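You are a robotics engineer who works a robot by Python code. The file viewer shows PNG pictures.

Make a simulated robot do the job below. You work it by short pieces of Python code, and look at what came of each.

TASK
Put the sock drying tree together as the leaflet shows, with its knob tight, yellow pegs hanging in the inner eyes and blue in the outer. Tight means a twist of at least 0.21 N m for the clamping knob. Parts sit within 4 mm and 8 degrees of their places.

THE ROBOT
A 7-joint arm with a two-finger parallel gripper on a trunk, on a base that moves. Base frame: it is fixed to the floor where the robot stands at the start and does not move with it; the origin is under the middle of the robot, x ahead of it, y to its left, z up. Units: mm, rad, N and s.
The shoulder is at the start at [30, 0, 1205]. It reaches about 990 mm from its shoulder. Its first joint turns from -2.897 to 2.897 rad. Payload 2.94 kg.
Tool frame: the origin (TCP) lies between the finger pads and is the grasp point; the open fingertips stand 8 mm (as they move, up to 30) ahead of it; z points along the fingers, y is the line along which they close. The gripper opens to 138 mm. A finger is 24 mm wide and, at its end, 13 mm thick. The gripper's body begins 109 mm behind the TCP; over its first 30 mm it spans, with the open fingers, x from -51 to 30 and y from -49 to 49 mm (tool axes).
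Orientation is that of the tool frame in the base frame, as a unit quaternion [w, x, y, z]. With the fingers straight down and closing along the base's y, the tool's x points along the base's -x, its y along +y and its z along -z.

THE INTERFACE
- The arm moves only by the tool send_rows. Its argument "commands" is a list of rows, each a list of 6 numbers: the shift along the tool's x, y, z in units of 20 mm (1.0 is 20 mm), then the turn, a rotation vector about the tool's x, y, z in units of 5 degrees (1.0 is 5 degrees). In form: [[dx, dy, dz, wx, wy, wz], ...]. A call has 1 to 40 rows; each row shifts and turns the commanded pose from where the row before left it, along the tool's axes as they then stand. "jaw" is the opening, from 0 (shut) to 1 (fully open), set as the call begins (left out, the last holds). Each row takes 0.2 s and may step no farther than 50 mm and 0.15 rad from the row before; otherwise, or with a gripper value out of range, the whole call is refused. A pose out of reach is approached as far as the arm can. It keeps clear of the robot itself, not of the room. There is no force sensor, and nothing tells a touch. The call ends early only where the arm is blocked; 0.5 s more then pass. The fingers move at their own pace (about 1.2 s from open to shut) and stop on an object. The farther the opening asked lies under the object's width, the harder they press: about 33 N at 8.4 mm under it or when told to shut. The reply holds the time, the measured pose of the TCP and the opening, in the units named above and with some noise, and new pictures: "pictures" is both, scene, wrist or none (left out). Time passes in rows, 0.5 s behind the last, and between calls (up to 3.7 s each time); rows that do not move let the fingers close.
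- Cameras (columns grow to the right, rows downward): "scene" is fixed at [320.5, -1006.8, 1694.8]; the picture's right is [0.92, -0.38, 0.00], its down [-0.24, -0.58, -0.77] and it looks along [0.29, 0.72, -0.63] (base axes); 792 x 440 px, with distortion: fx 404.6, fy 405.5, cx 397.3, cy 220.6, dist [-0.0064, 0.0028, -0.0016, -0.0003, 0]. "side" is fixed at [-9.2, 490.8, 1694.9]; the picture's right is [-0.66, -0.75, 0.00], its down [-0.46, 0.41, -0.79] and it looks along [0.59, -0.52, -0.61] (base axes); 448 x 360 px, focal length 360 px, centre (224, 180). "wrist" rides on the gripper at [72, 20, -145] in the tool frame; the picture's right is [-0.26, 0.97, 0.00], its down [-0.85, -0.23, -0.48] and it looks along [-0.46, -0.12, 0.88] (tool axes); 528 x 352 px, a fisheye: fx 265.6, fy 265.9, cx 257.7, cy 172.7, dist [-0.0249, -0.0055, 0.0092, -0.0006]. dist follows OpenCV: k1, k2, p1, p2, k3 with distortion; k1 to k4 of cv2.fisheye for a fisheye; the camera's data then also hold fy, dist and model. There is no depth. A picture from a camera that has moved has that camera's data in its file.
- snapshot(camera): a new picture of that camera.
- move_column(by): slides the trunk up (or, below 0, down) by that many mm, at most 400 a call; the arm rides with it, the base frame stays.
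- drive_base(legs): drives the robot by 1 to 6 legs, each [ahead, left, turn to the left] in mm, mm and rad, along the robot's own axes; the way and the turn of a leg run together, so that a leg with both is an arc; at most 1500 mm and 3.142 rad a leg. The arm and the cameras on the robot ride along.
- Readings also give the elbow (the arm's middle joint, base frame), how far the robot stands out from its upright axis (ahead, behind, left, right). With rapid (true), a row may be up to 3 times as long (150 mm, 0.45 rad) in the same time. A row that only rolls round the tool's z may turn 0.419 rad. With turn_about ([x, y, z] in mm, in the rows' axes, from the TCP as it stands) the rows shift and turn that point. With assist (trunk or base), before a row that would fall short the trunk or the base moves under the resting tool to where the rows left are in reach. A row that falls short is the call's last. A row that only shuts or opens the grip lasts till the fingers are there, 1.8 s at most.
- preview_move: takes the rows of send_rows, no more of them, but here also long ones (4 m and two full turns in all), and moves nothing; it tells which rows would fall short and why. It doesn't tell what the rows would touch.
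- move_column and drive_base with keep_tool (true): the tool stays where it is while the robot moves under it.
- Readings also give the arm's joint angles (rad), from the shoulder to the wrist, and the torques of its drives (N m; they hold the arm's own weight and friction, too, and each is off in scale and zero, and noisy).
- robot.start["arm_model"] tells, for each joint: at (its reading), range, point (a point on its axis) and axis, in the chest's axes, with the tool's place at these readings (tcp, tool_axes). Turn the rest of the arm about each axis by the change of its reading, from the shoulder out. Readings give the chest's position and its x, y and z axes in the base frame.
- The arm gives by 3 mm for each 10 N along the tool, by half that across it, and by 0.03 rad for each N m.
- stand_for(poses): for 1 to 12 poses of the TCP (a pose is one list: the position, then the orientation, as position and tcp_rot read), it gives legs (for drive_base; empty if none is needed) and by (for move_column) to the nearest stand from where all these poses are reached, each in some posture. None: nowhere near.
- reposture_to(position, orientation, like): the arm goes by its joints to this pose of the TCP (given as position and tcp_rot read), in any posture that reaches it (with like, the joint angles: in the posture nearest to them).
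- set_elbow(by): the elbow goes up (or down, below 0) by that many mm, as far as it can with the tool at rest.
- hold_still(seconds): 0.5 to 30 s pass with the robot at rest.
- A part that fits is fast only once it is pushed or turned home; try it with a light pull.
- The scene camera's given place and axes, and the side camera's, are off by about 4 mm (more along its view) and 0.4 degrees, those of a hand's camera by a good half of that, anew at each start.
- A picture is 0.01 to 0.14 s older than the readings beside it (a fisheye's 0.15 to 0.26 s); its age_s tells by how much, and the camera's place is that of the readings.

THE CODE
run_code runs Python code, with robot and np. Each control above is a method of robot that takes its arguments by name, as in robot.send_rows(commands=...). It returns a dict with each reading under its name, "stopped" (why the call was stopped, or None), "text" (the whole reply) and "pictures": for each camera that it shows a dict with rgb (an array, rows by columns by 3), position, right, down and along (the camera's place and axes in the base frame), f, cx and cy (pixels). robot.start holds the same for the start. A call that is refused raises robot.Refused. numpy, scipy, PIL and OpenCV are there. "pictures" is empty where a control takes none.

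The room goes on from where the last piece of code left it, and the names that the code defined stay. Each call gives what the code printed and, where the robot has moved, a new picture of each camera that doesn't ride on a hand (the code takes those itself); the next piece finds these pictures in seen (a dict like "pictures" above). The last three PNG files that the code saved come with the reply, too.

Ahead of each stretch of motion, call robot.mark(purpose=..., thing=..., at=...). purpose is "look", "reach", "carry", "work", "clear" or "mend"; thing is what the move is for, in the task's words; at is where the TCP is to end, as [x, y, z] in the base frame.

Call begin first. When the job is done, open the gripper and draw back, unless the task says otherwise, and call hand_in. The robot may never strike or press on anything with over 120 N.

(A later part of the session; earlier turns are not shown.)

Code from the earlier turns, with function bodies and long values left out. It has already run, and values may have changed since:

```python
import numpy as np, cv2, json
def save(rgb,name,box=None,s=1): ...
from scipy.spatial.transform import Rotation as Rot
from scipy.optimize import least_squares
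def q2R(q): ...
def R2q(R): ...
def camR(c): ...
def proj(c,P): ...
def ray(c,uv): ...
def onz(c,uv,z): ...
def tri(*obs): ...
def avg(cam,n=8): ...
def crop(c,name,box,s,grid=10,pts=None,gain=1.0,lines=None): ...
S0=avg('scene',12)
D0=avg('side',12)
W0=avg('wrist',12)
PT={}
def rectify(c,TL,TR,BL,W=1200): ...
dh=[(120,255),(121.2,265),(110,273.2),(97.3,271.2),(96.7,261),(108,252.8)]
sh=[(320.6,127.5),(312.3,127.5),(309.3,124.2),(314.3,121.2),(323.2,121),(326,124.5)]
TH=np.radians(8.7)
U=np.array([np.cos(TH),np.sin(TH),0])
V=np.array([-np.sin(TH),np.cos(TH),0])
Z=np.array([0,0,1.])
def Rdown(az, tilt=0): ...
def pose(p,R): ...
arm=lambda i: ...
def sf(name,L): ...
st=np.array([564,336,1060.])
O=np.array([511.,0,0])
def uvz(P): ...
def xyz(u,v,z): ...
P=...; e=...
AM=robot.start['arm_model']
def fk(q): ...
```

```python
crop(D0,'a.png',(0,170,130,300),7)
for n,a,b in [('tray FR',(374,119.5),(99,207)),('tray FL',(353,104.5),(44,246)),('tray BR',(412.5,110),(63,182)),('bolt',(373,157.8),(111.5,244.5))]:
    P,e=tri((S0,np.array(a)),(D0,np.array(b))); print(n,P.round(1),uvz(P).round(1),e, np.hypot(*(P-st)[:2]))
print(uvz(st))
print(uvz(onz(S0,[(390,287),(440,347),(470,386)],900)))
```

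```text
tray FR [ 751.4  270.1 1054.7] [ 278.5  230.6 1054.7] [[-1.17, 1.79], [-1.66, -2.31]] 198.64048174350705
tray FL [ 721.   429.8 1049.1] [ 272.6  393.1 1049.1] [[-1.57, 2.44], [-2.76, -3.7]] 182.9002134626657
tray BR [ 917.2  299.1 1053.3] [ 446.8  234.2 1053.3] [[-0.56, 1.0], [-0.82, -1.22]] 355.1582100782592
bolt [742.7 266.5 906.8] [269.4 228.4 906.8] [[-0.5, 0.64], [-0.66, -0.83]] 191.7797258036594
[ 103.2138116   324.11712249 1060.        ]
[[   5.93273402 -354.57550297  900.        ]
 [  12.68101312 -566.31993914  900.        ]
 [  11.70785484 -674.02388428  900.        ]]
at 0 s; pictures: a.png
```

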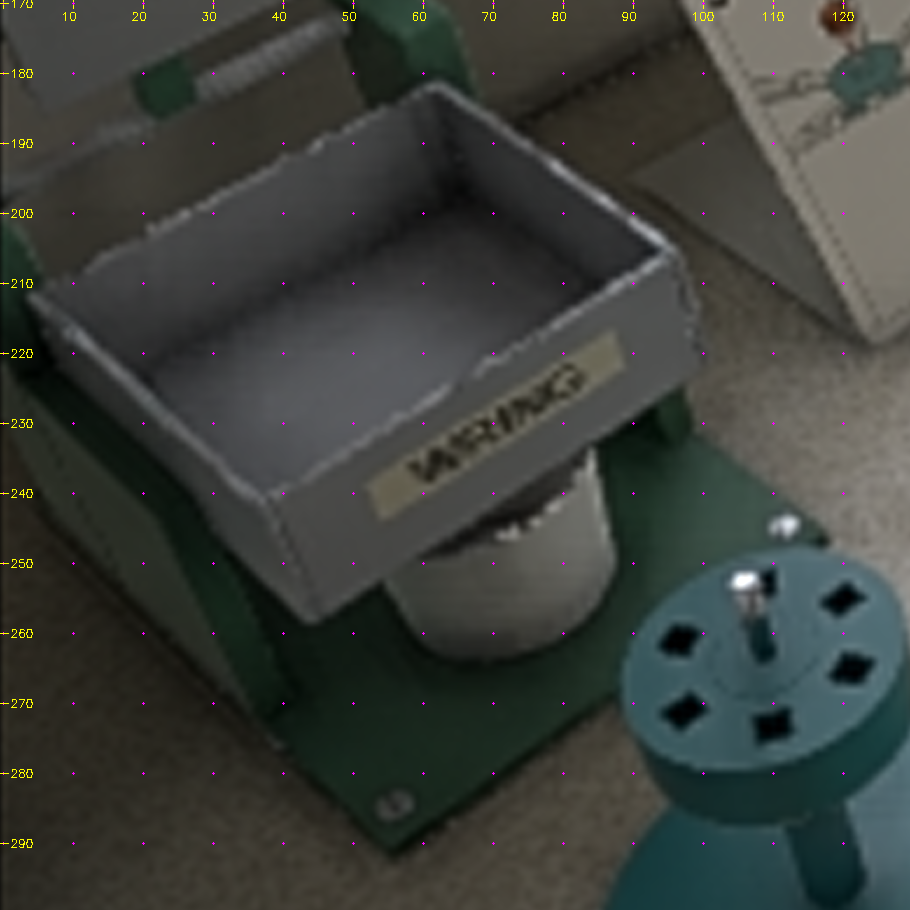

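```python
def circ(c,r,n=60): 
    t=np.linspace(0,2*np.pi,n+1); return np.asarray(c,float)+r*np.stack([np.cos(t),np.sin(t),0*t],1)
L=[proj(S0,circ([0,0,z],283)) for z in (0,)]+[proj(S0,circ([0,0,z],200)) for z in (400,850)]
crop(S0,'a.png',(0,100,400,440),2.8,grid=20,lines=L)
class St: pass
G=St(); G.last=robot.start; G.cp=np.array(robot.start['position'],float); G.cR=q2R(robot.start['tcp_rot']); G.log=[]
def meas(r=None):
    r=r or G.last; return np.array(r['position'],float), q2R(r['tcp_rot'])
def azof(R): return np.degrees(np.arctan2(R[1,0],R[0,0]))
def show(r=None):
    r=r or G.last; p,R=meas(r)
    print('t',r['time_s'],'stop',r['stopped'],'p',p.round(1),'uv',uvz(p).round(1)[:2],'az %.1f'%azof(R),'open',r['opening'],'| err',(p-G.cp).round(1),np.degrees(Rot.from_matrix(R@G.cR.T).as_rotvec()).round(2))
    print('   q',r['joint angles'],'tq',r['joint torques'],'base',r['robot x, y, heading'],'chest',r['chest position'])
def to_rows(poses,p=None,R=None):
    p=G.cp.copy() if p is None else p; R=G.cR.copy() if R is None else R; rows=[]
    for p2,R2 in poses:
        d=R.T@(p2-p); w=Rot.from_matrix(R.T@R2).as_rotvec()
        rows.append([float(x) for x in np.r_[d/20,np.degrees(w)/5]]); p,R=p2,R2
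    return rows
def send(poses,jaw=None,pictures=None,quiet=False):
    for i in range(0,len(poses),40):
        ch=poses[i:i+40]; kw={}
        if jaw is not None: kw['jaw']=float(jaw)/138.
        if pictures and i+40>=len(poses): kw['pictures']=pictures
        r=robot.send_rows(commands=to_rows(ch),**kw); G.last=r
        G.cp,G.cR=ch[-1][0].copy(),ch[-1][1].copy(); G.log.append((G.cp.copy(),G.cR.copy(),{k:v for k,v in r.items() if k!='pictures'}))
        if r['stopped']:
            print('STOPPED',r['text']); show(); raise RuntimeError('stopped')
    if not quiet: show()
    return r
def base_leg(u,v,head=TH):
    x,y,h=G.last['robot x, y, heading']; T=xyz(u,v,0); d=np.array([T[0]-x,T[1]-y]); th=head-h
    d=np.array([[np.cos(h),np.sin(h)],[-np.sin(h),np.cos(h)]])@d
    if abs(th)>1e-4:
        M=np.array([[np.sin(th),-(1-np.cos(th))],[1-np.cos(th),np.sin(th)]])/th; d=np.linalg.solve(M,d)
    return [float(d[0]),float(d[1]),float(th)]
print(base_leg(-305,-110), xyz(-305,-110,0))
```

```text
[213.59598361075237, -171.99273119121037, 0.15384364492350666] [ 226.14805475 -154.86887772    0.        ]
at 0 s; pictures: a.png
```

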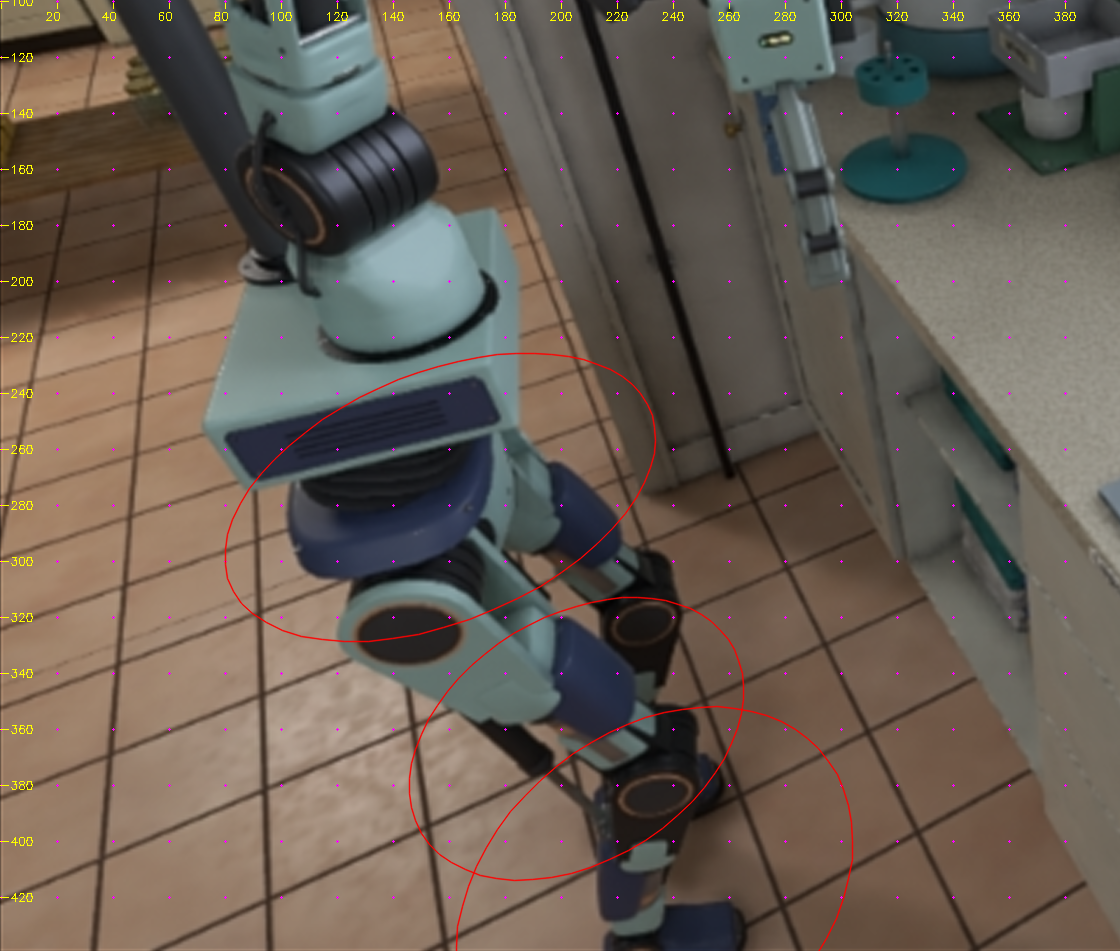

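```python
def after_base(r):
    G.last=r; G.cp,G.cR=meas(r); show(r)
robot.mark(purpose='reach',thing='first arm of the tree',at=[640,-418,1275])
r=robot.drive_base(legs=[base_leg(-305,-110)]); after_base(r)
print(r['text'])
print(uvz(np.r_[r['robot x, y, heading'][:2],0]))
def wshot(n=6):
    c=avg('wrist',n); return c
W1=wshot(10)
print({a:b for a,b in W1.items() if a!='rgb'})
crop(W1,'a.png',(0,0,528,352),2.4,grid=20)
```

```text
t 2.2 stop None p [ 641.4 -414.7 1276.5] uv [  66.2 -429.7] az -170.9 open 138.0 | err [0. 0. 0.] [0. 0. 0.]
   q [0.749, 0.237, -0.012, 1.429, 0.003, 1.475, -0.761] tq [0.59, -12.65, 0.55, -8.58, -0.02, -0.17, -0.03] base [224.8, -157.0, 0.159] chest [225.0, -153.6, 1204.9]
time_s: 2.2
position: [641.4, -414.7, 1276.5]
tcp_rot: [0.0, -0.079, 0.997, 0.0]
opening: 138.0
joint angles: [0.749, 0.237, -0.012, 1.429, 0.003, 1.475, -0.761]
joint torques: [0.59, -12.65, 0.55, -8.58, -0.02, -0.17, -0.03]
elbow: [353.8, -217.3, 1547.9]
trunk travel left (down, up): [-425.0, 29.0]
robot x, y, heading: [224.8, -157.0, 0.159]
stands out: [421.0, 283.0, 283.0, 416.0]
chest position: [225.0, -153.6, 1204.9]
chest axes: [[0.9878, 0.1556, 0.0005], [-0.1556, 0.9878, -0.0003], [-0.0006, 0.0002, 1.0]]
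[-306.65489918 -111.90269347    0.        ]
{'position': array([ 568.5, -405.9, 1421. ]), 'right': array([0.1075, 0.9942, 0.    ]), 'down': array([ 0.8742, -0.0946,  0.4763]), 'along': array([ 0.4736, -0.0512, -0.8793]), 'f': 265.6, 'cx': 257.7, 'cy': 172.7, 'fy': 265.9, 'dist': array([-0.0249, -0.0055,  0.0092, -0.0006]), 'model': 'fisheye', 'age_s': 0.215}
at 2 s; pictures: scene, side, a.png
```

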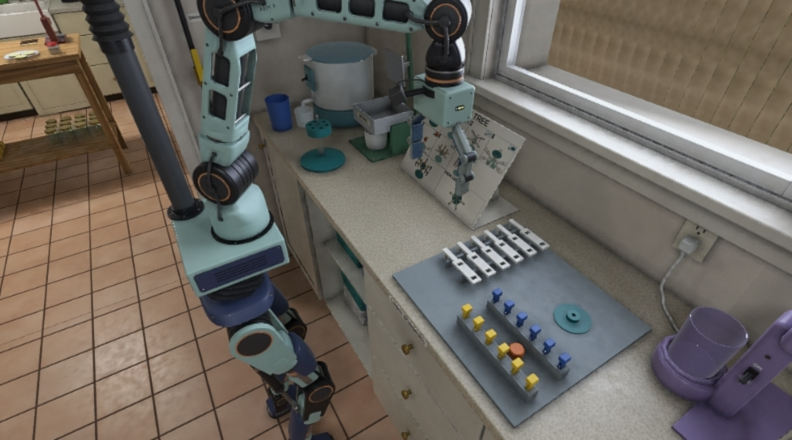

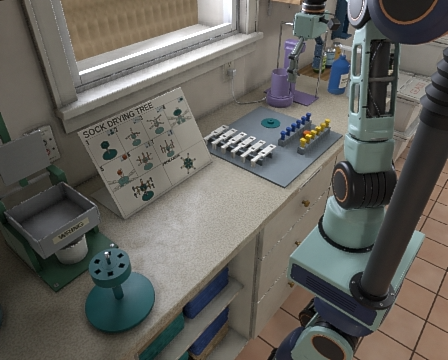

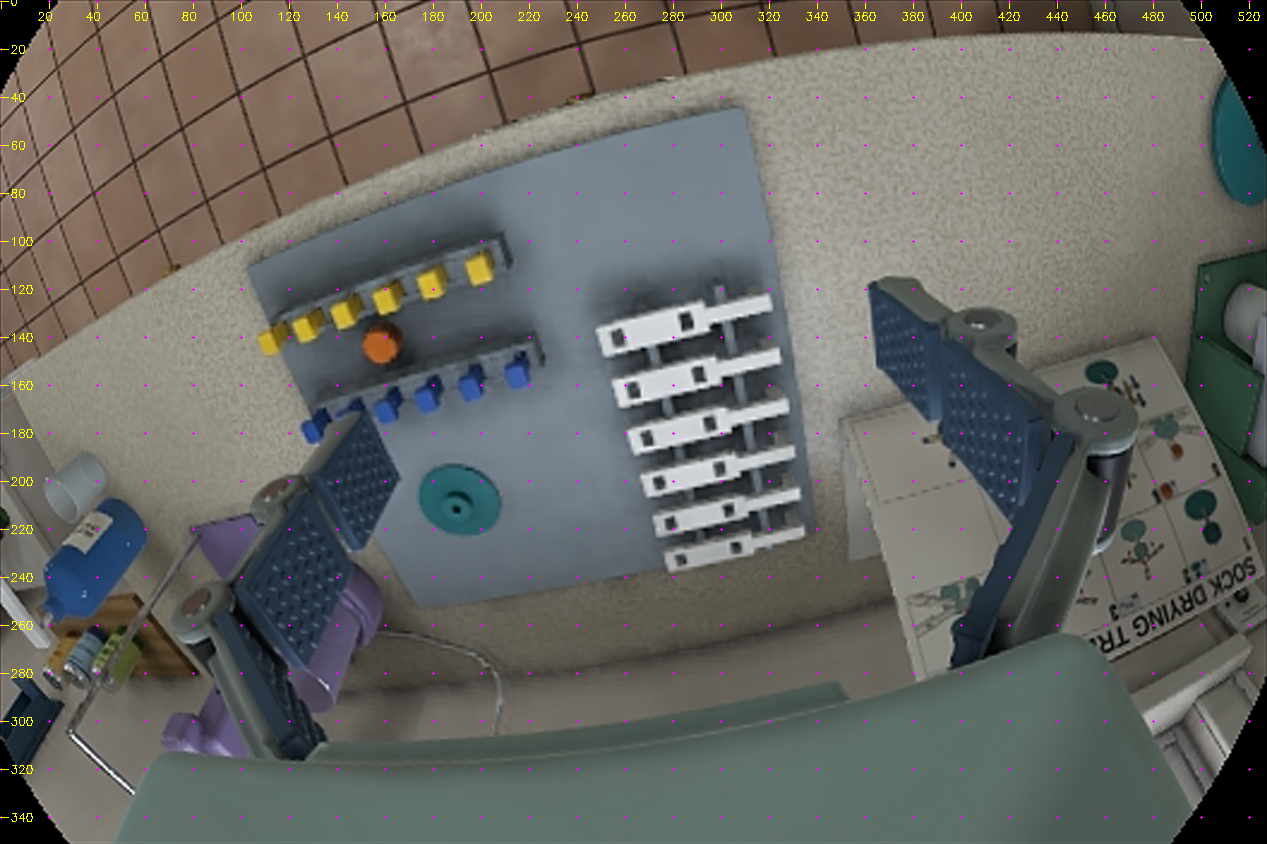

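```python
for i in range(3):
    s=robot.snapshot(camera='wrist'); c=s['pictures']['wrist']; print(c['position'],c['right'],c['down'],c['along'],s['taken'])
for c,r in ((W0,robot.start),(W1,G.last)):
    p,R=meas(r); print((R.T@(c['position']-p)).round(2)); print((camR(c)@R).round(4))
crop(W1,'a.png',(240,110,345,245),8)
crop(W1,'b.png',(100,85,235,230),7)
crop(W1,'c.png',(345,130,528,290),6,grid=0,gain=1.5)
```

```text
[ 568.5 -405.9 1421. ] [ 0.1075  0.9942 -0.    ] [ 0.8742 -0.0946  0.4763] [ 0.4736 -0.0512 -0.8793] 
[ 568.5 -405.9 1421. ] [ 0.1075  0.9942 -0.    ] [ 0.8742 -0.0946  0.4763] [ 0.4736 -0.0512 -0.8793] 
[ 568.5 -405.9 1421. ] [ 0.1075  0.9942 -0.    ] [ 0.8742 -0.0946  0.4763] [ 0.4736 -0.0512 -0.8793] 
[  71.19   20.8  -143.86]
[[-2.618e-01  9.651e-01  7.000e-04]
 [-8.475e-01 -2.296e-01 -4.785e-01]
 [-4.616e-01 -1.259e-01  8.781e-01]]
[  70.6    20.17 -144.5 ]
[[-0.2628  0.9649 -0.    ]
 [-0.8484 -0.2311 -0.4763]
 [-0.4596 -0.1251  0.8793]]
at 2 s; pictures: a.png, b.png, c.png
```

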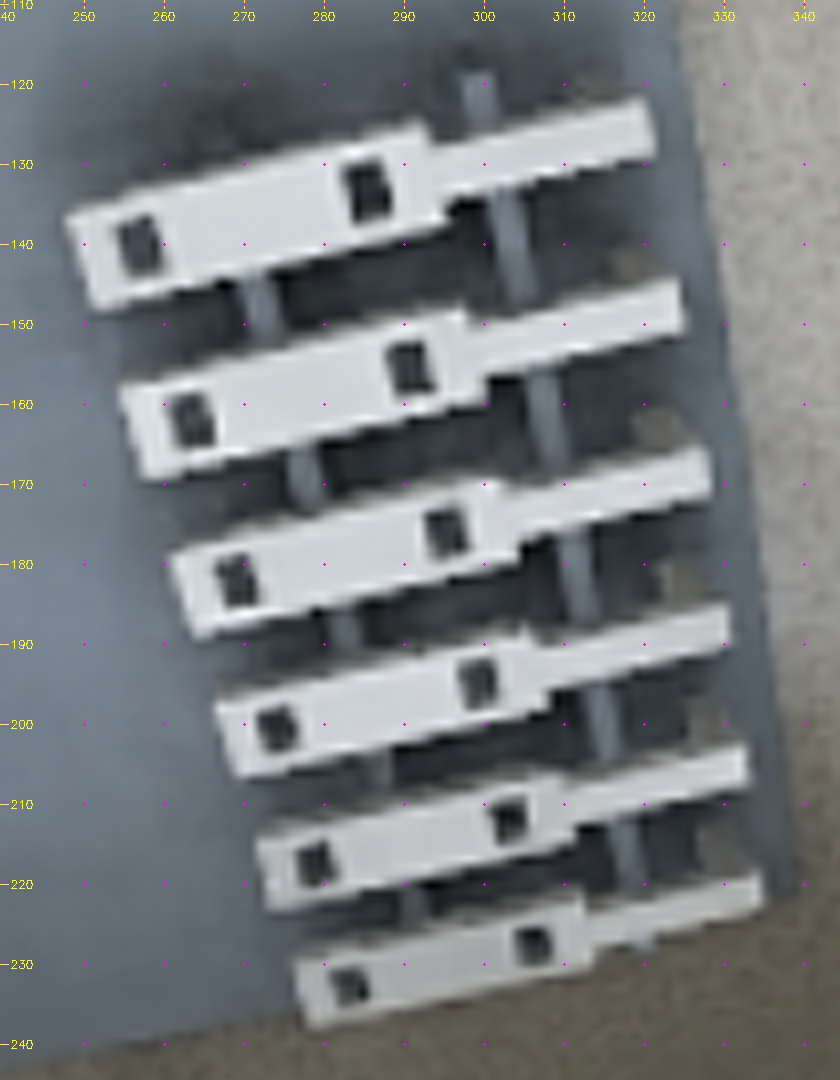

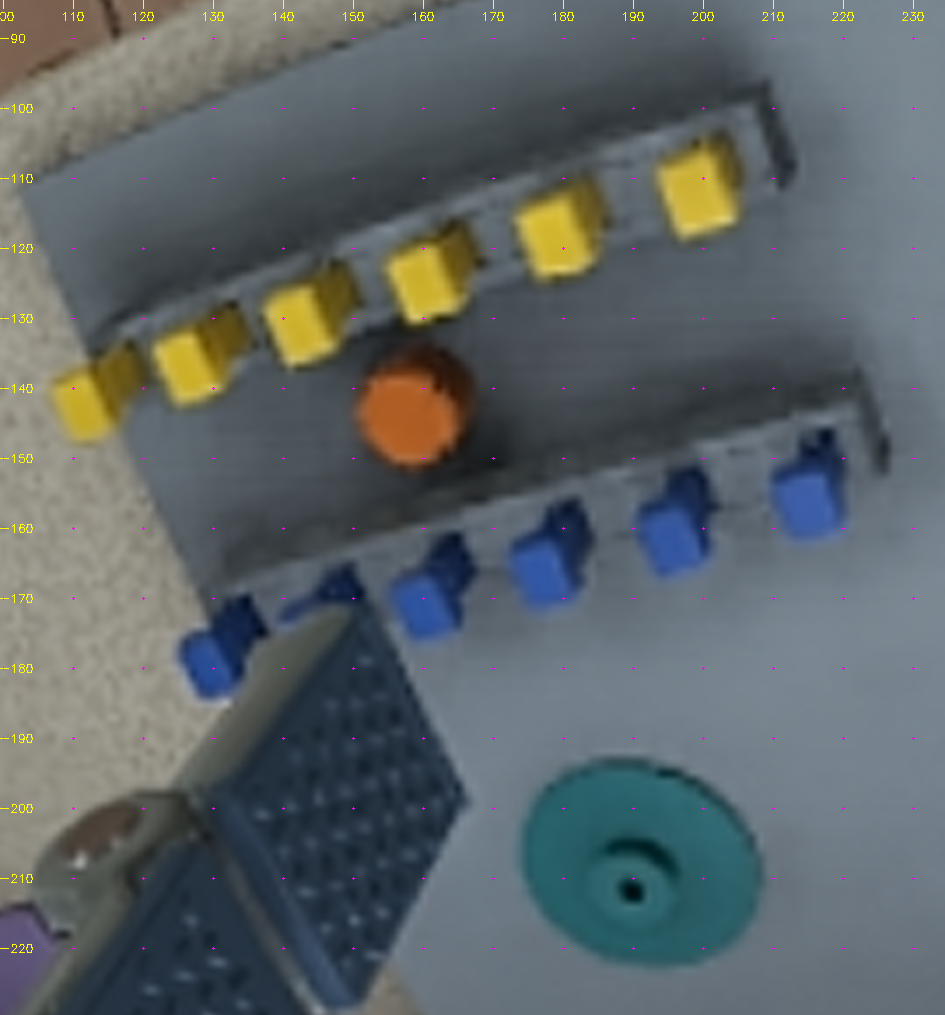

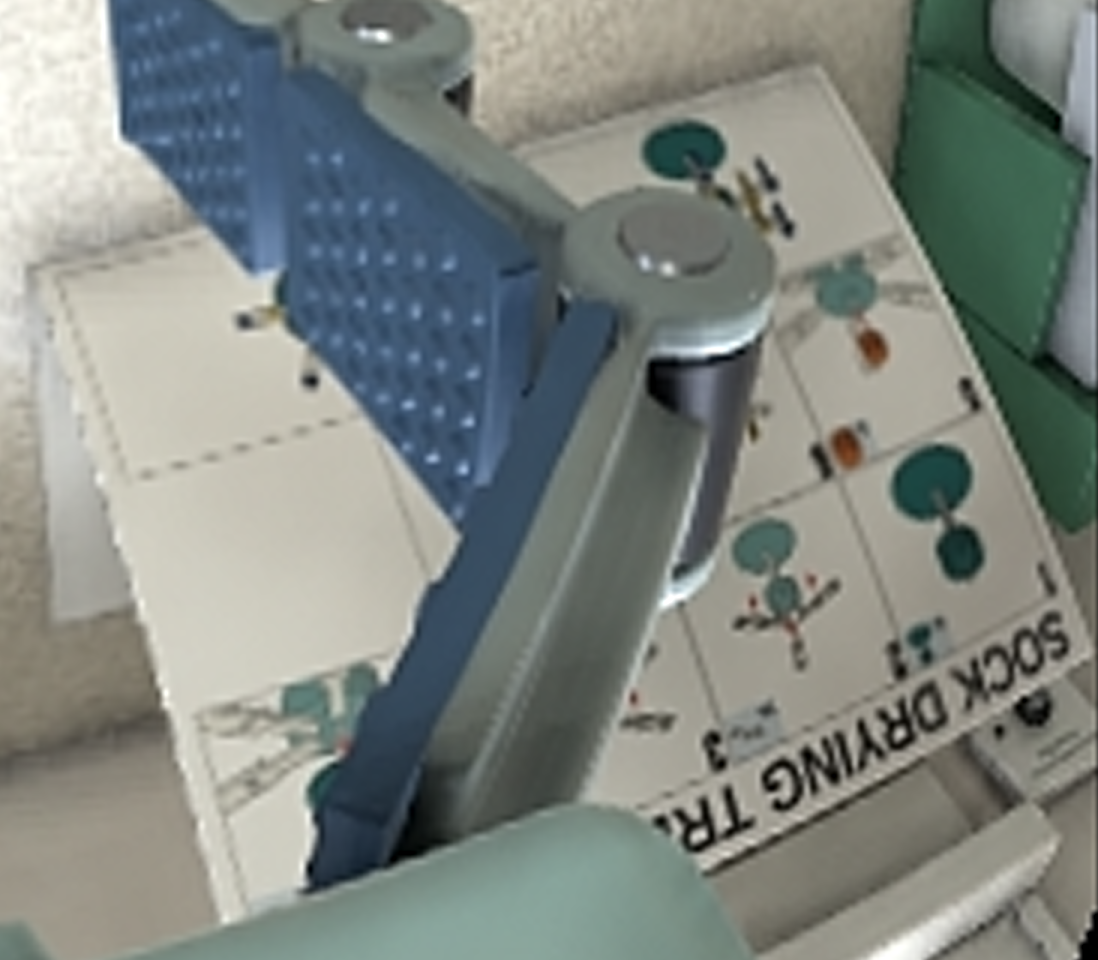

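```python
pts=[(247.8,136.3),(251,148.3),(292.3,124.6),(295.6,137.3),(319.7,121.8),(321.6,128.5),(293.2,127.8),(257,140.1),(285.3,133.4),(299.5,121),(304,141),(272.3,148),(312.5,118.5)]
print(uvz(onz(W1,pts,938.7)).round(1))
for n,a,b in [('o0',(473.3,277.2),(257,140.1)),('i0',(459.7,263.3),(285.3,133.4)),('o5',(541.8,243.5),(283.2,232.7)),('i5',(526.8,232.2),(306.3,227.5)),('cap',(573.3,314.6),(189.8,211.8)),('knob',(515.5,349),(157.7,144)),('y0',(466.7,307),(199.2,112.3))]:
    P,e=tri((S0,np.array(a)),(W1,np.array(b))); print(n,uvz(P).round(1),e)
# camera in the tool frame (nominal)
MP=np.array([71.3,20.5,-144.3]); MR=camR(W1)@meas()[1]
def toolcam(c):
    d=dict(c); d['position']=MP.copy(); d['right'],d['down'],d['along']=MR; return d
TC=toolcam(W1)
L=[]
for s in (1,-1):
    L.append(proj(TC,[(12,69*s,-20),(12,69*s,8),(-12,69*s,8),(-12,69*s,-20)]))
crop(W1,'a.png',(340,100,480,230),7,lines=L,gain=1.5)
crop(W1,'b.png',(60,160,190,290),7,lines=L,gain=1.5)
```

```text
[[ 165.7 -475.   938.7]
 [ 191.7 -475.7  938.7]
 [ 164.  -386.2  938.7]
 [ 191.1 -385.4  938.7]
 [ 170.9 -332.8  938.7]
 [ 185.3 -331.4  938.7]
 [ 170.7 -385.9  938.7]
 [ 177.9 -459.8  938.7]
 [ 178.2 -403.3  938.7]
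 [ 160.2 -371.2  938.7]
 [ 202.8 -370.6  938.7]
 [ 201.8 -434.9  938.7]
 [ 161.1 -345.5  938.7]]
o0 [ 183.6 -461.9  934.8] [[-1.58, 0.59], [-0.27, 2.14]]
i0 [ 184.  -404.9  935.3] [[-1.65, 0.55], [-0.35, 2.29]]
o5 [ 432.1 -460.9  931.7] [[-0.68, 0.6], [0.07, 0.99]]
i5 [ 433.3 -402.8  929.8] [[-0.65, 0.57], [0.07, 0.98]]
cap [ 323.2 -667.6  918.1] [[-0.83, 0.57], [0.01, 0.95]]
knob [ 136.4 -667.3  924.7] [[-1.05, 0.42], [-0.1, 1.14]]
y0 [  91.8 -545.1  965.4] [[-1.75, 0.5], [-0.33, 2.23]]
at 2 s; pictures: a.png, b.png
```

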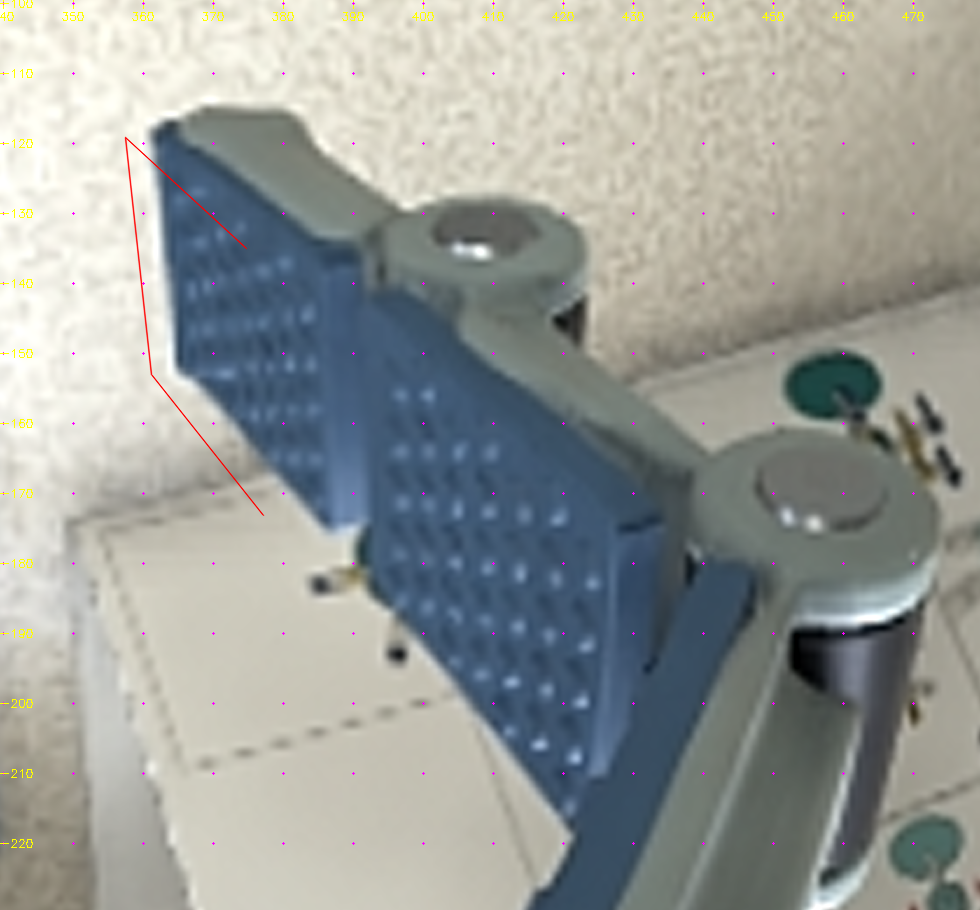

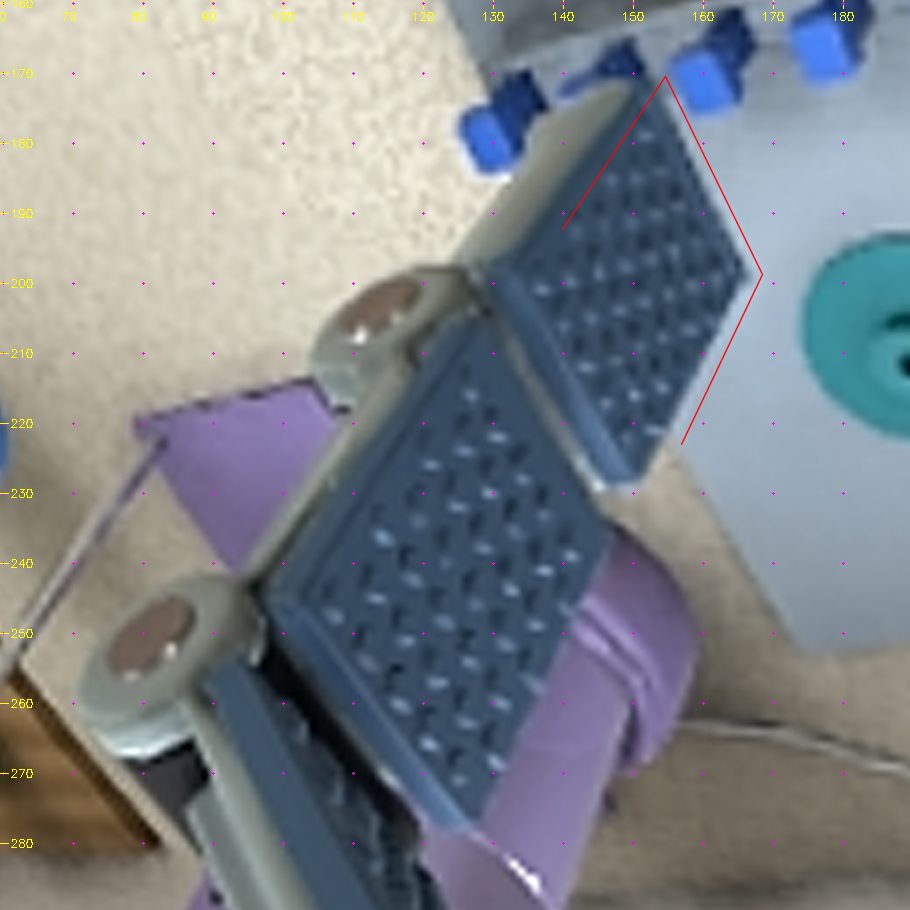

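```python
from scipy.interpolate import CubicSpline, PchipInterpolator
def rounded(P,rad):
    # polyline with rounded corners, densely sampled; returns points and the index of each corner
    P=[np.asarray(p,float) for p in P]; out=[P[0]]; idx=[0]
    def line(a,b):
        n=max(2,int(np.linalg.norm(b-a)/1.0)); return [a+(b-a)*t for t in np.linspace(0,1,n+1)[1:]]
    for i in range(1,len(P)-1):
        a,b,c=P[i-1],P[i],P[i+1]; r=rad[i-1] if np.ndim(rad) else rad
        la,lc=np.linalg.norm(b-a),np.linalg.norm(c-b)
        ra=min(r,np.linalg.norm(b-out[-1])); rc=min(r,lc*(0.5 if i<len(P)-2 else 1.0))
        if i==1: ra=min(r,la)
        s=b+(a-b)/la*ra; e=b+(c-b)/lc*rc
        out+=line(out[-1],s); T=np.linspace(0,1,41)[1:]
        idx.append(len(out)+20)
        out+=[(1-t)**2*s+2*t*(1-t)*b+t*t*e for t in T]
    out+=line(out[-1],P[-1]); idx.append(len(out)-1)
    return np.array(out),idx
def path(way,R1=None,daz=None,rad=60,turn=(0,1),vmax=44,v0=14,v1=10,acc=12,wmax=0.135):
    # way: list of points after the present one; the tool turns by daz (deg, about the vertical) to R1 over the share 'turn' of the way
    R0=G.cR; R1=R0 if R1 is None else R1
    D,idx=rounded([G.cp]+list(way),rad)
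    s=np.r_[0,np.cumsum(np.linalg.norm(np.diff(D,axis=0),axis=1))]; Ltot=max(s[-1],1e-6)
    ss=np.linspace(0,Ltot,600); D=np.stack([np.interp(ss,s,D[:,k]) for k in range(3)],1)
    d0=(azof(R1)-azof(R0)+180)%360-180
    daz=d0 if daz is None else d0+360*round((daz-d0)/360)
    res=Rot.from_matrix((Rot.from_euler('z',daz,degrees=True).as_matrix()@R0).T@R1).as_rotvec()
    f=np.clip((ss/Ltot-turn[0])/(turn[1]-turn[0]),0,1); f=0.6*f+0.4*f*f*(3-2*f)
    ang=np.hypot(np.radians(daz),np.linalg.norm(res))
    ds=np.hypot(np.diff(ss),0); dm=np.maximum(ds,np.diff(f)*ang/wmax*vmax); m=np.r_[0,np.cumsum(dm)]
    mm=0.5*(m[1:]+m[:-1]); v=np.minimum(vmax,np.minimum(np.sqrt(v0**2+2*acc*mm),np.sqrt(v1**2+2*acc*(m[-1]-mm))))
    t=np.r_[0,np.cumsum(dm/v)]; n=max(1,int(np.ceil(t[-1]))); tt=np.linspace(0,t[-1],n+1)[1:]
    out=[]
    for x in tt:
        p=np.array([np.interp(x,t,D[:,k]) for k in range(3)]); ff=np.interp(x,t,f)
        out.append((p,Rot.from_euler('z',daz*ff,degrees=True).as_matrix()@R0@Rot.from_rotvec(res*ff).as_matrix()))
    return out
def prev(poses):
    for i in range(0,len(poses),40):
        if i==0: rows=to_rows(poses[:40])
        else: rows=to_rows(poses[max(0,i-40):i][::8]+poses[i:i+35])
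        print('preview:',robot.preview_move(commands=rows)['text'][:400])
VIEWS={'W0':(W0,robot.start),'W1':(W1,G.last)}
def look(name,n=6):
    c=avg('wrist',n); VIEWS[name]=(c,{k:v for k,v in G.last.items() if k!='pictures'}); c['cp']=G.cp.copy(); c['cR']=G.cR.copy()
    p,R=meas(); print(name,'mount',(R.T@(c['position']-p)).round(2),'cmd-mount',(G.cR.T@(c['position']-G.cp)).round(2)); return c
robot.mark(purpose='reach',thing='first arm of the tree',at=xyz(180,-350,960).tolist())
ps=path([xyz(135,-385,1115)],Rdown(140),v1=20); print(len(ps)); prev(ps)
send(ps,jaw=80); W2=look('W2')
ps=path([xyz(180,-350,1010)],Rdown(98.7),v0=20); print(len(ps))
send(ps,jaw=30); W3=look('W3')
crop(W2,'a.png',(0,0,528,352),2.4,grid=20)
crop(W3,'b.png',(0,0,528,352),2.4,grid=20)
```

```text
8
preview: every row is in reach
t 4.3 stop None p [ 703.8 -359.1 1113.7] uv [ 136.3 -384.1] az 139.6 open 79.8 | err [ 1.1  1.  -1.3] [-0.28  0.23 -0.39]
   q [0.522, 0.401, -0.093, 1.669, 0.035, 1.077, 0.237] tq [0.67, -14.79, 0.18, -8.36, -0.03, -0.02, 0.01] base [225.2, -157.3, 0.159] chest [226.1, -155.0, 1204.8]
W2 mount [  69.93   18.35 -145.13] cmd-mount [  69.64   21.26 -143.7 ]
7
t 6.2 stop None p [ 742.8 -321.1 1008. ] uv [ 180.6 -352.5] az 98.8 open 30.3 | err [ 0.9 -2.4 -2. ] [-0.25  0.06  0.06]
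   q [0.332, 0.604, -0.213, 1.691, 0.152, 0.862, 0.967] tq [0.45, -16.38, -0.17, -7.15, -0.05, -0.14, -0.01] base [225.2, -157.3, 0.159] chest [226.2, -155.0, 1204.8]
W3 mount [  72.31   20.39 -145.23] cmd-mount [  70.46   21.13 -142.9 ]
at 6 s; pictures: scene, side, a.png, b.png
```

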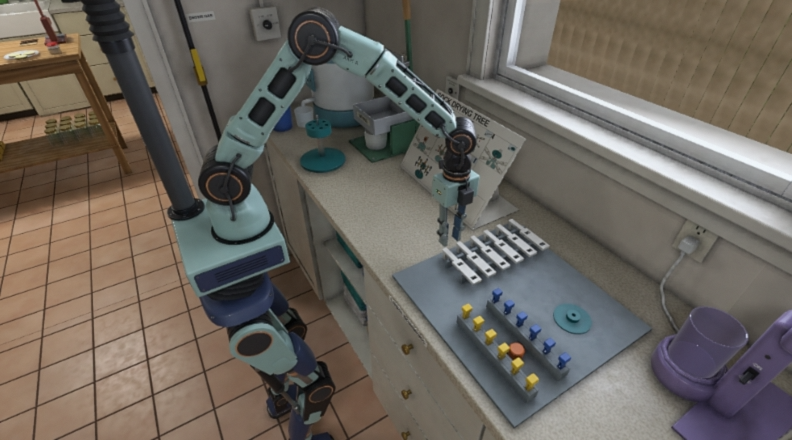

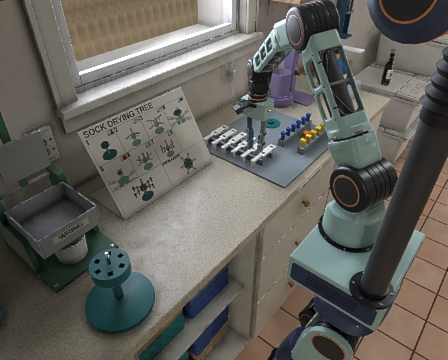

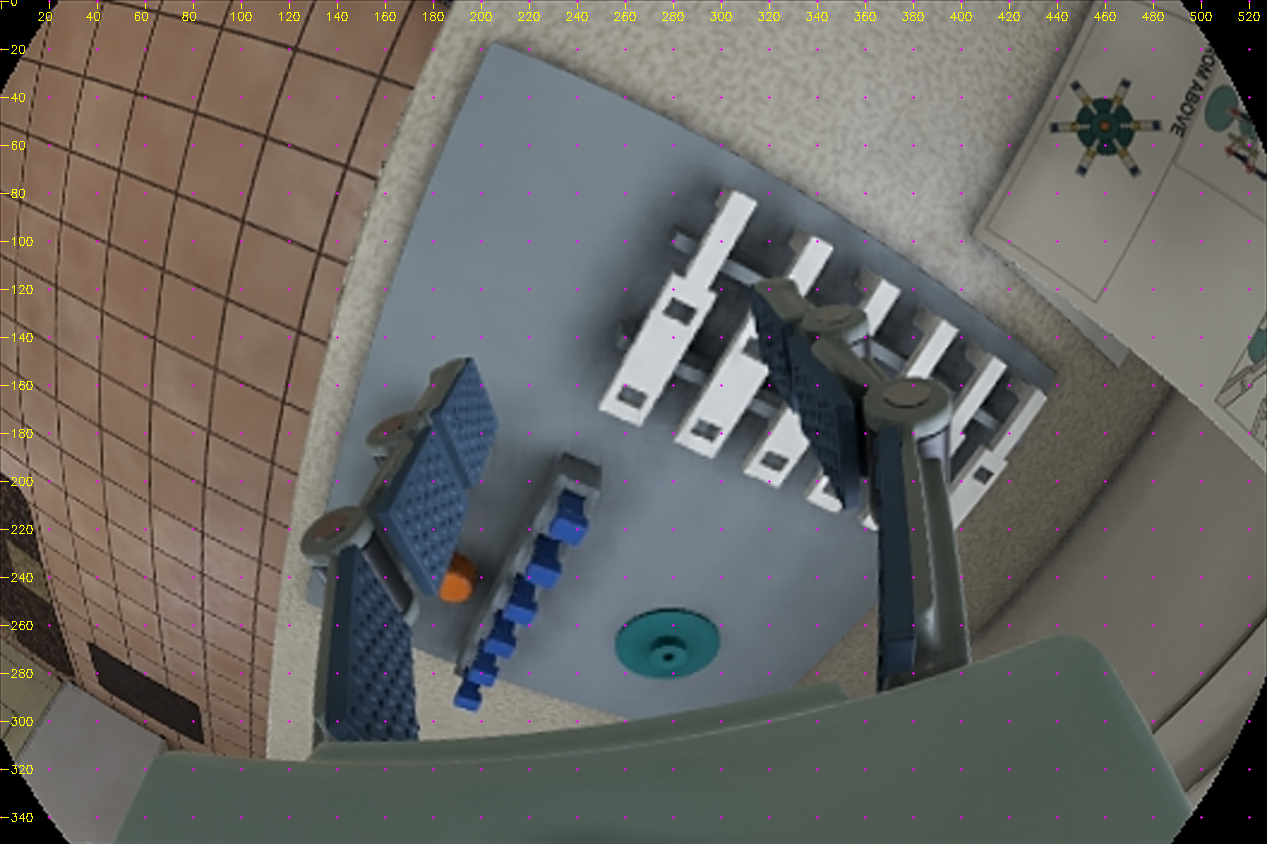

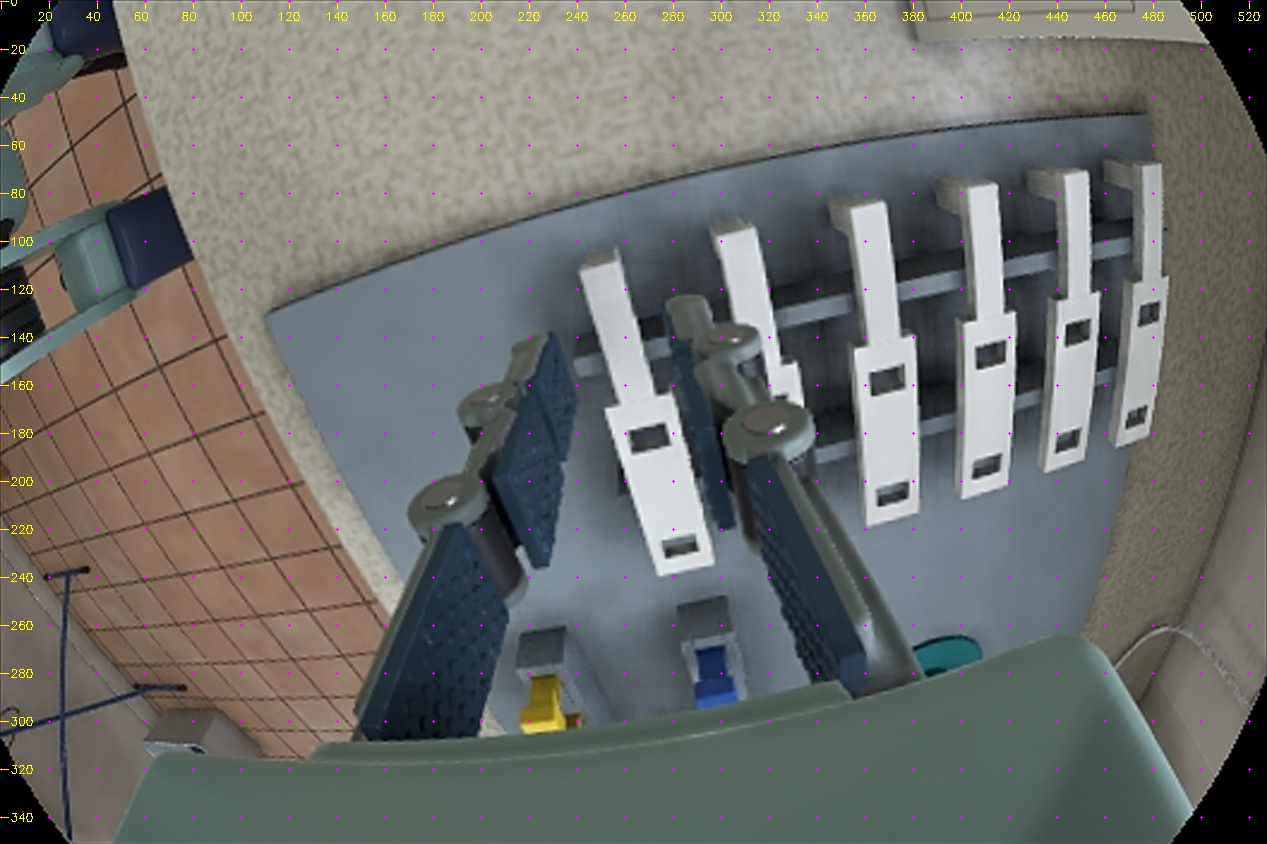

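```python
from scipy.ndimage import map_coordinates, spline_filter
CAL=np.zeros(6)   # camera correction: shift (mm) and turn (deg) in the camera's axes
def cal(c,k=None):
    k=CAL if k is None else k
    R=camR(c); d=dict(c); d['position']=c['position']+R.T@k[:3]
    R2=(R.T@Rot.from_rotvec(np.radians(k[3:6])).as_matrix()).T; d['right'],d['down'],d['along']=R2; return d
def chan(c,kind):
    key='ch_'+kind
    if key not in c:
        a=c['rgb'].astype(float); r,g,b=a[...,0],a[...,1],a[...,2]
        c[key]=spline_filter({'gray':a.mean(2),'r':r,'g':g,'b':b,'teal':(g+b)/2-r,'yel':(r+g)/2-b,'blue':b-(r+g)/2,'or':r-b}[kind],3)
    return c[key]
def samp(im,uv): return map_coordinates(im,[uv[...,1],uv[...,0]],order=3,prefilter=False,mode='nearest')
def find_edges(c,cc,P,N,kind='gray',sign=-1,w=2.5,gmin=12,inmin=None,inmax=None):
    # P: 3D points on edges, N: 3D outward normals; sign -1: darker outside
    im=chan(c,kind); Tn=np.cross(N,Z); Tn[np.linalg.norm(Tn,axis=1)<0.5]=(1,0,0)
    if P.shape[1]==6: Tn=P[:,3:]; P=P[:,:3]
    uv=proj(cc,P); t=proj(cc,P+Tn*0.3)-uv; t/=np.linalg.norm(t,axis=1,keepdims=True); n=np.stack([t[:,1],-t[:,0]],1)
    n*=np.sign(np.sum((proj(cc,P+N*0.3)-uv)*n,1))[:,None]
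    s=np.arange(-w-1.75,w+1.76,0.125); pr=samp(im,uv[:,None,:]+s[None,:,None]*n[:,None,:])
    g=np.gradient(pr,s,axis=1); g=np.abs(g) if sign==0 else g*sign
    ok=np.zeros(len(P),bool); off=np.zeros(len(P)); win=np.abs(s)<=w
    for i in range(len(P)):
        j=np.argmax(np.where(win,g[i],-1e9))
        if g[i,j]<gmin or abs(s[j])>=w-0.1: continue
        if not(3<uv[i,0]<524 and 3<uv[i,1]<348): continue
        m=(np.abs(s-s[j])<=1.25); ww=np.clip(g[i]-0.4*g[i,j],0,None)*m; off[i]=(ww*s).sum()/ww.sum()
        vin=pr[i,max(0,j-12)]
        if inmin is not None and vin<inmin: continue
        if inmax is not None and vin>inmax: continue
        ok[i]=True
    return ok,uv+off[:,None]*n,n
def seg(a,b,nrm,n,m=1.5):
    a=np.array(a,float); b=np.array(b,float); L=np.linalg.norm(b-a)
    t=np.linspace(m/L,1-m/L,n); return a+t[:,None]*(b-a),np.tile(np.array(nrm,float),(n,1))
# arm frame: x from the neck's end outward, origin on the top face at the neck's end
AD=np.array([14,26,54,142,71,127.5,10,14.])  # neck w, paddle w, paddle start, end, eye1, eye2, eye length, eye width
def arm_edges(d):
    wn,wp,x1,x2,e1,e2,el,ew=d; S=[]
    S.append(seg((0,-wn/2,0),(0,wn/2,0),(-1,0,0),7,2.5)); S.append(seg((x2,-wp/2,0),(x2,wp/2,0),(1,0,0),10,2.5))
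    for s in (1,-1):
        S.append(seg((0,s*wn/2,0),(x1,s*wn/2,0),(0,s,0),22,3)); S.append(seg((x1,s*wp/2,0),(x2,s*wp/2,0),(0,s,0),30,3))
        S.append(seg((x1,s*wn/2,0),(x1,s*wp/2,0),(-1,0,0),2,2.5))
        for e in (e1,e2):
            S.append(seg((e-el/2,s*ew/2,0),(e+el/2,s*ew/2,0),(0,-s,0),4,2.5)); S.append(seg((e+s*el/2,-ew/2,0),(e+s*el/2,ew/2,0),(-s,0,0),5,2.5))
    return np.vstack([a for a,b in S]),np.vstack([b for a,b in S])
def Rz(deg): return Rot.from_euler('z',deg,degrees=True).as_matrix()
def arm_outline(d):
    wn,wp,x1,x2,e1,e2,el,ew=d
    o=[np.array([(0,-wn/2,0),(x1,-wn/2,0),(x1,-wp/2,0),(x2,-wp/2,0),(x2,wp/2,0),(x1,wp/2,0),(x1,wn/2,0),(0,wn/2,0),(0,-wn/2,0)])]
    for e in (e1,e2): o.append(np.array([(e-el/2,-ew/2,0),(e+el/2,-ew/2,0),(e+el/2,ew/2,0),(e-el/2,ew/2,0),(e-el/2,-ew/2,0)]))
    return o
# first guess from eye centres
obs={'W1':{(0,0):(285.3,133.4),(0,1):(257,140.1),(2,0):(295.3,176),(2,1):(269,182),(5,0):(306.3,227.5),(5,1):(283.2,232.7),(3,0):(299.3,194.8),(3,1):(274.2,200.6)},
     'W2':{(0,0):(283,128.5),(0,1):(262.5,164.8),(2,1):(321.7,191.5),(5,0):(409.2,197)},
     'W3':{(0,0):(270,182),(0,1):(282.7,227),(2,0):(368.8,158.2),(2,1):(371.2,205.3),(3,0):(412,147),(3,1):(411,193.7),(5,0):(478.2,129.7),(5,1):(473,173)}}
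def f(x):
    r=[]
    for n,o in obs.items():
        cc=cal(VIEWS[n][0],x[:6])
        for (i,e),uv in o.items(): r+=list(proj(cc,xyz(x[6]+i*x[7],x[8]-e*x[9]+i*x[11],x[10]))[0]-uv)
    return np.r_[r,x[:3]/2.5*.4,x[3:6]/.25*.4]
s=least_squares(f,np.r_[np.zeros(6),180,48.4,-405,56.5,937,0]); print(s.x.round(2),np.abs(s.fun).max(),s.fun.std())
CAL=s.x[:6].copy(); x0=s.x
ARM=np.array([[x0[6]+i*x0[7],x0[8]+71+i*x0[11],-81.3] for i in range(6)]); ZA=x0[10]
def arm_world(a,z,Q): return xyz(a[0],a[1],z)+Q@Rz(a[2]).T
for it,w in enumerate((3,2,1.5)):
    E=[]; P,N=arm_edges(AD)
    for n in ('W1','W2','W3'):
        c=VIEWS[n][0]; cc=cal(c)
        for i in range(6):
            ok,uv,nn=find_edges(c,cc,arm_world(ARM[i],ZA,P),N@Rz(ARM[i][2]).T,w=w,gmin=15,inmin=150); E.append((n,i,ok,uv,nn))
    def f(x):
        P,N=arm_edges(x[6:14]); A=x[16:].reshape(6,3); cs={n:cal(VIEWS[n][0],x[:6]) for n in ('W1','W2','W3')}
        return np.concatenate([np.sum((proj(cs[n],arm_world(A[i],x[14],P[ok]))-uv[ok])*nn[ok],1)+x[15] for n,i,ok,uv,nn in E]+[x[:3]/2.5*.5,x[3:6]/.25*.5])
    s=least_squares(f,np.r_[CAL,AD,ZA,0,ARM.ravel()],loss='soft_l1',f_scale=0.2)
    CAL,AD,ZA,BI,ARM=s.x[:6],s.x[6:14],s.x[14],s.x[15],s.x[16:].reshape(6,3)
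    print(len(s.fun),'rms',np.sqrt(np.median(s.fun**2)).round(3),CAL.round(2),AD.round(2),ZA.round(2),BI.round(2))
print(ARM.round(2))
cc=cal(W3); crop(W3,'a.png',(225,60,490,250),4.5,lines=[proj(cc,arm_world(ARM[i],ZA,o)) for i in range(6) for o in arm_outline(AD)])
crop(W3,'b.png',(200,85,340,250),7)
crop(W2,'c.png',(420,15,528,95),10,grid=0,gain=1.5)
```

```text
[ 1.2600e+00  8.9000e-01  4.4000e-01 -2.0000e-02 -3.4000e-01  5.0000e-02
  1.7898e+02  4.8860e+01 -4.0572e+02  5.7080e+01  9.3888e+02  2.0000e-02] 1.5411778602252184 0.4596523780925232
2384 rms 0.205 [ 3.81 -6.62  0.66 -0.71 -0.59  0.88] [ 14.25  26.92  54.5  145.48  72.01 129.92  10.62  15.47] 934.82 -0.03
2345 rms 0.187 [ 2.07 -5.81  0.24 -0.66 -0.33  0.51] [ 14.11  26.78  54.44 145.27  71.94 129.84  10.76  15.52] 936.05 0.01
2321 rms 0.18 [ 1.2  -5.57  0.1  -0.64 -0.2   0.36] [ 14.11  26.76  54.45 145.17  71.93 129.76  10.72  15.51] 936.55 0.01
[[ 180.74 -331.64  -81.75]
 [ 229.73 -331.92  -81.68]
 [ 278.96 -331.92  -81.48]
 [ 328.06 -332.06  -81.24]
 [ 377.14 -332.12  -81.  ]
 [ 426.2  -332.4   -80.89]]
at 6 s; pictures: a.png, b.png, c.png
```

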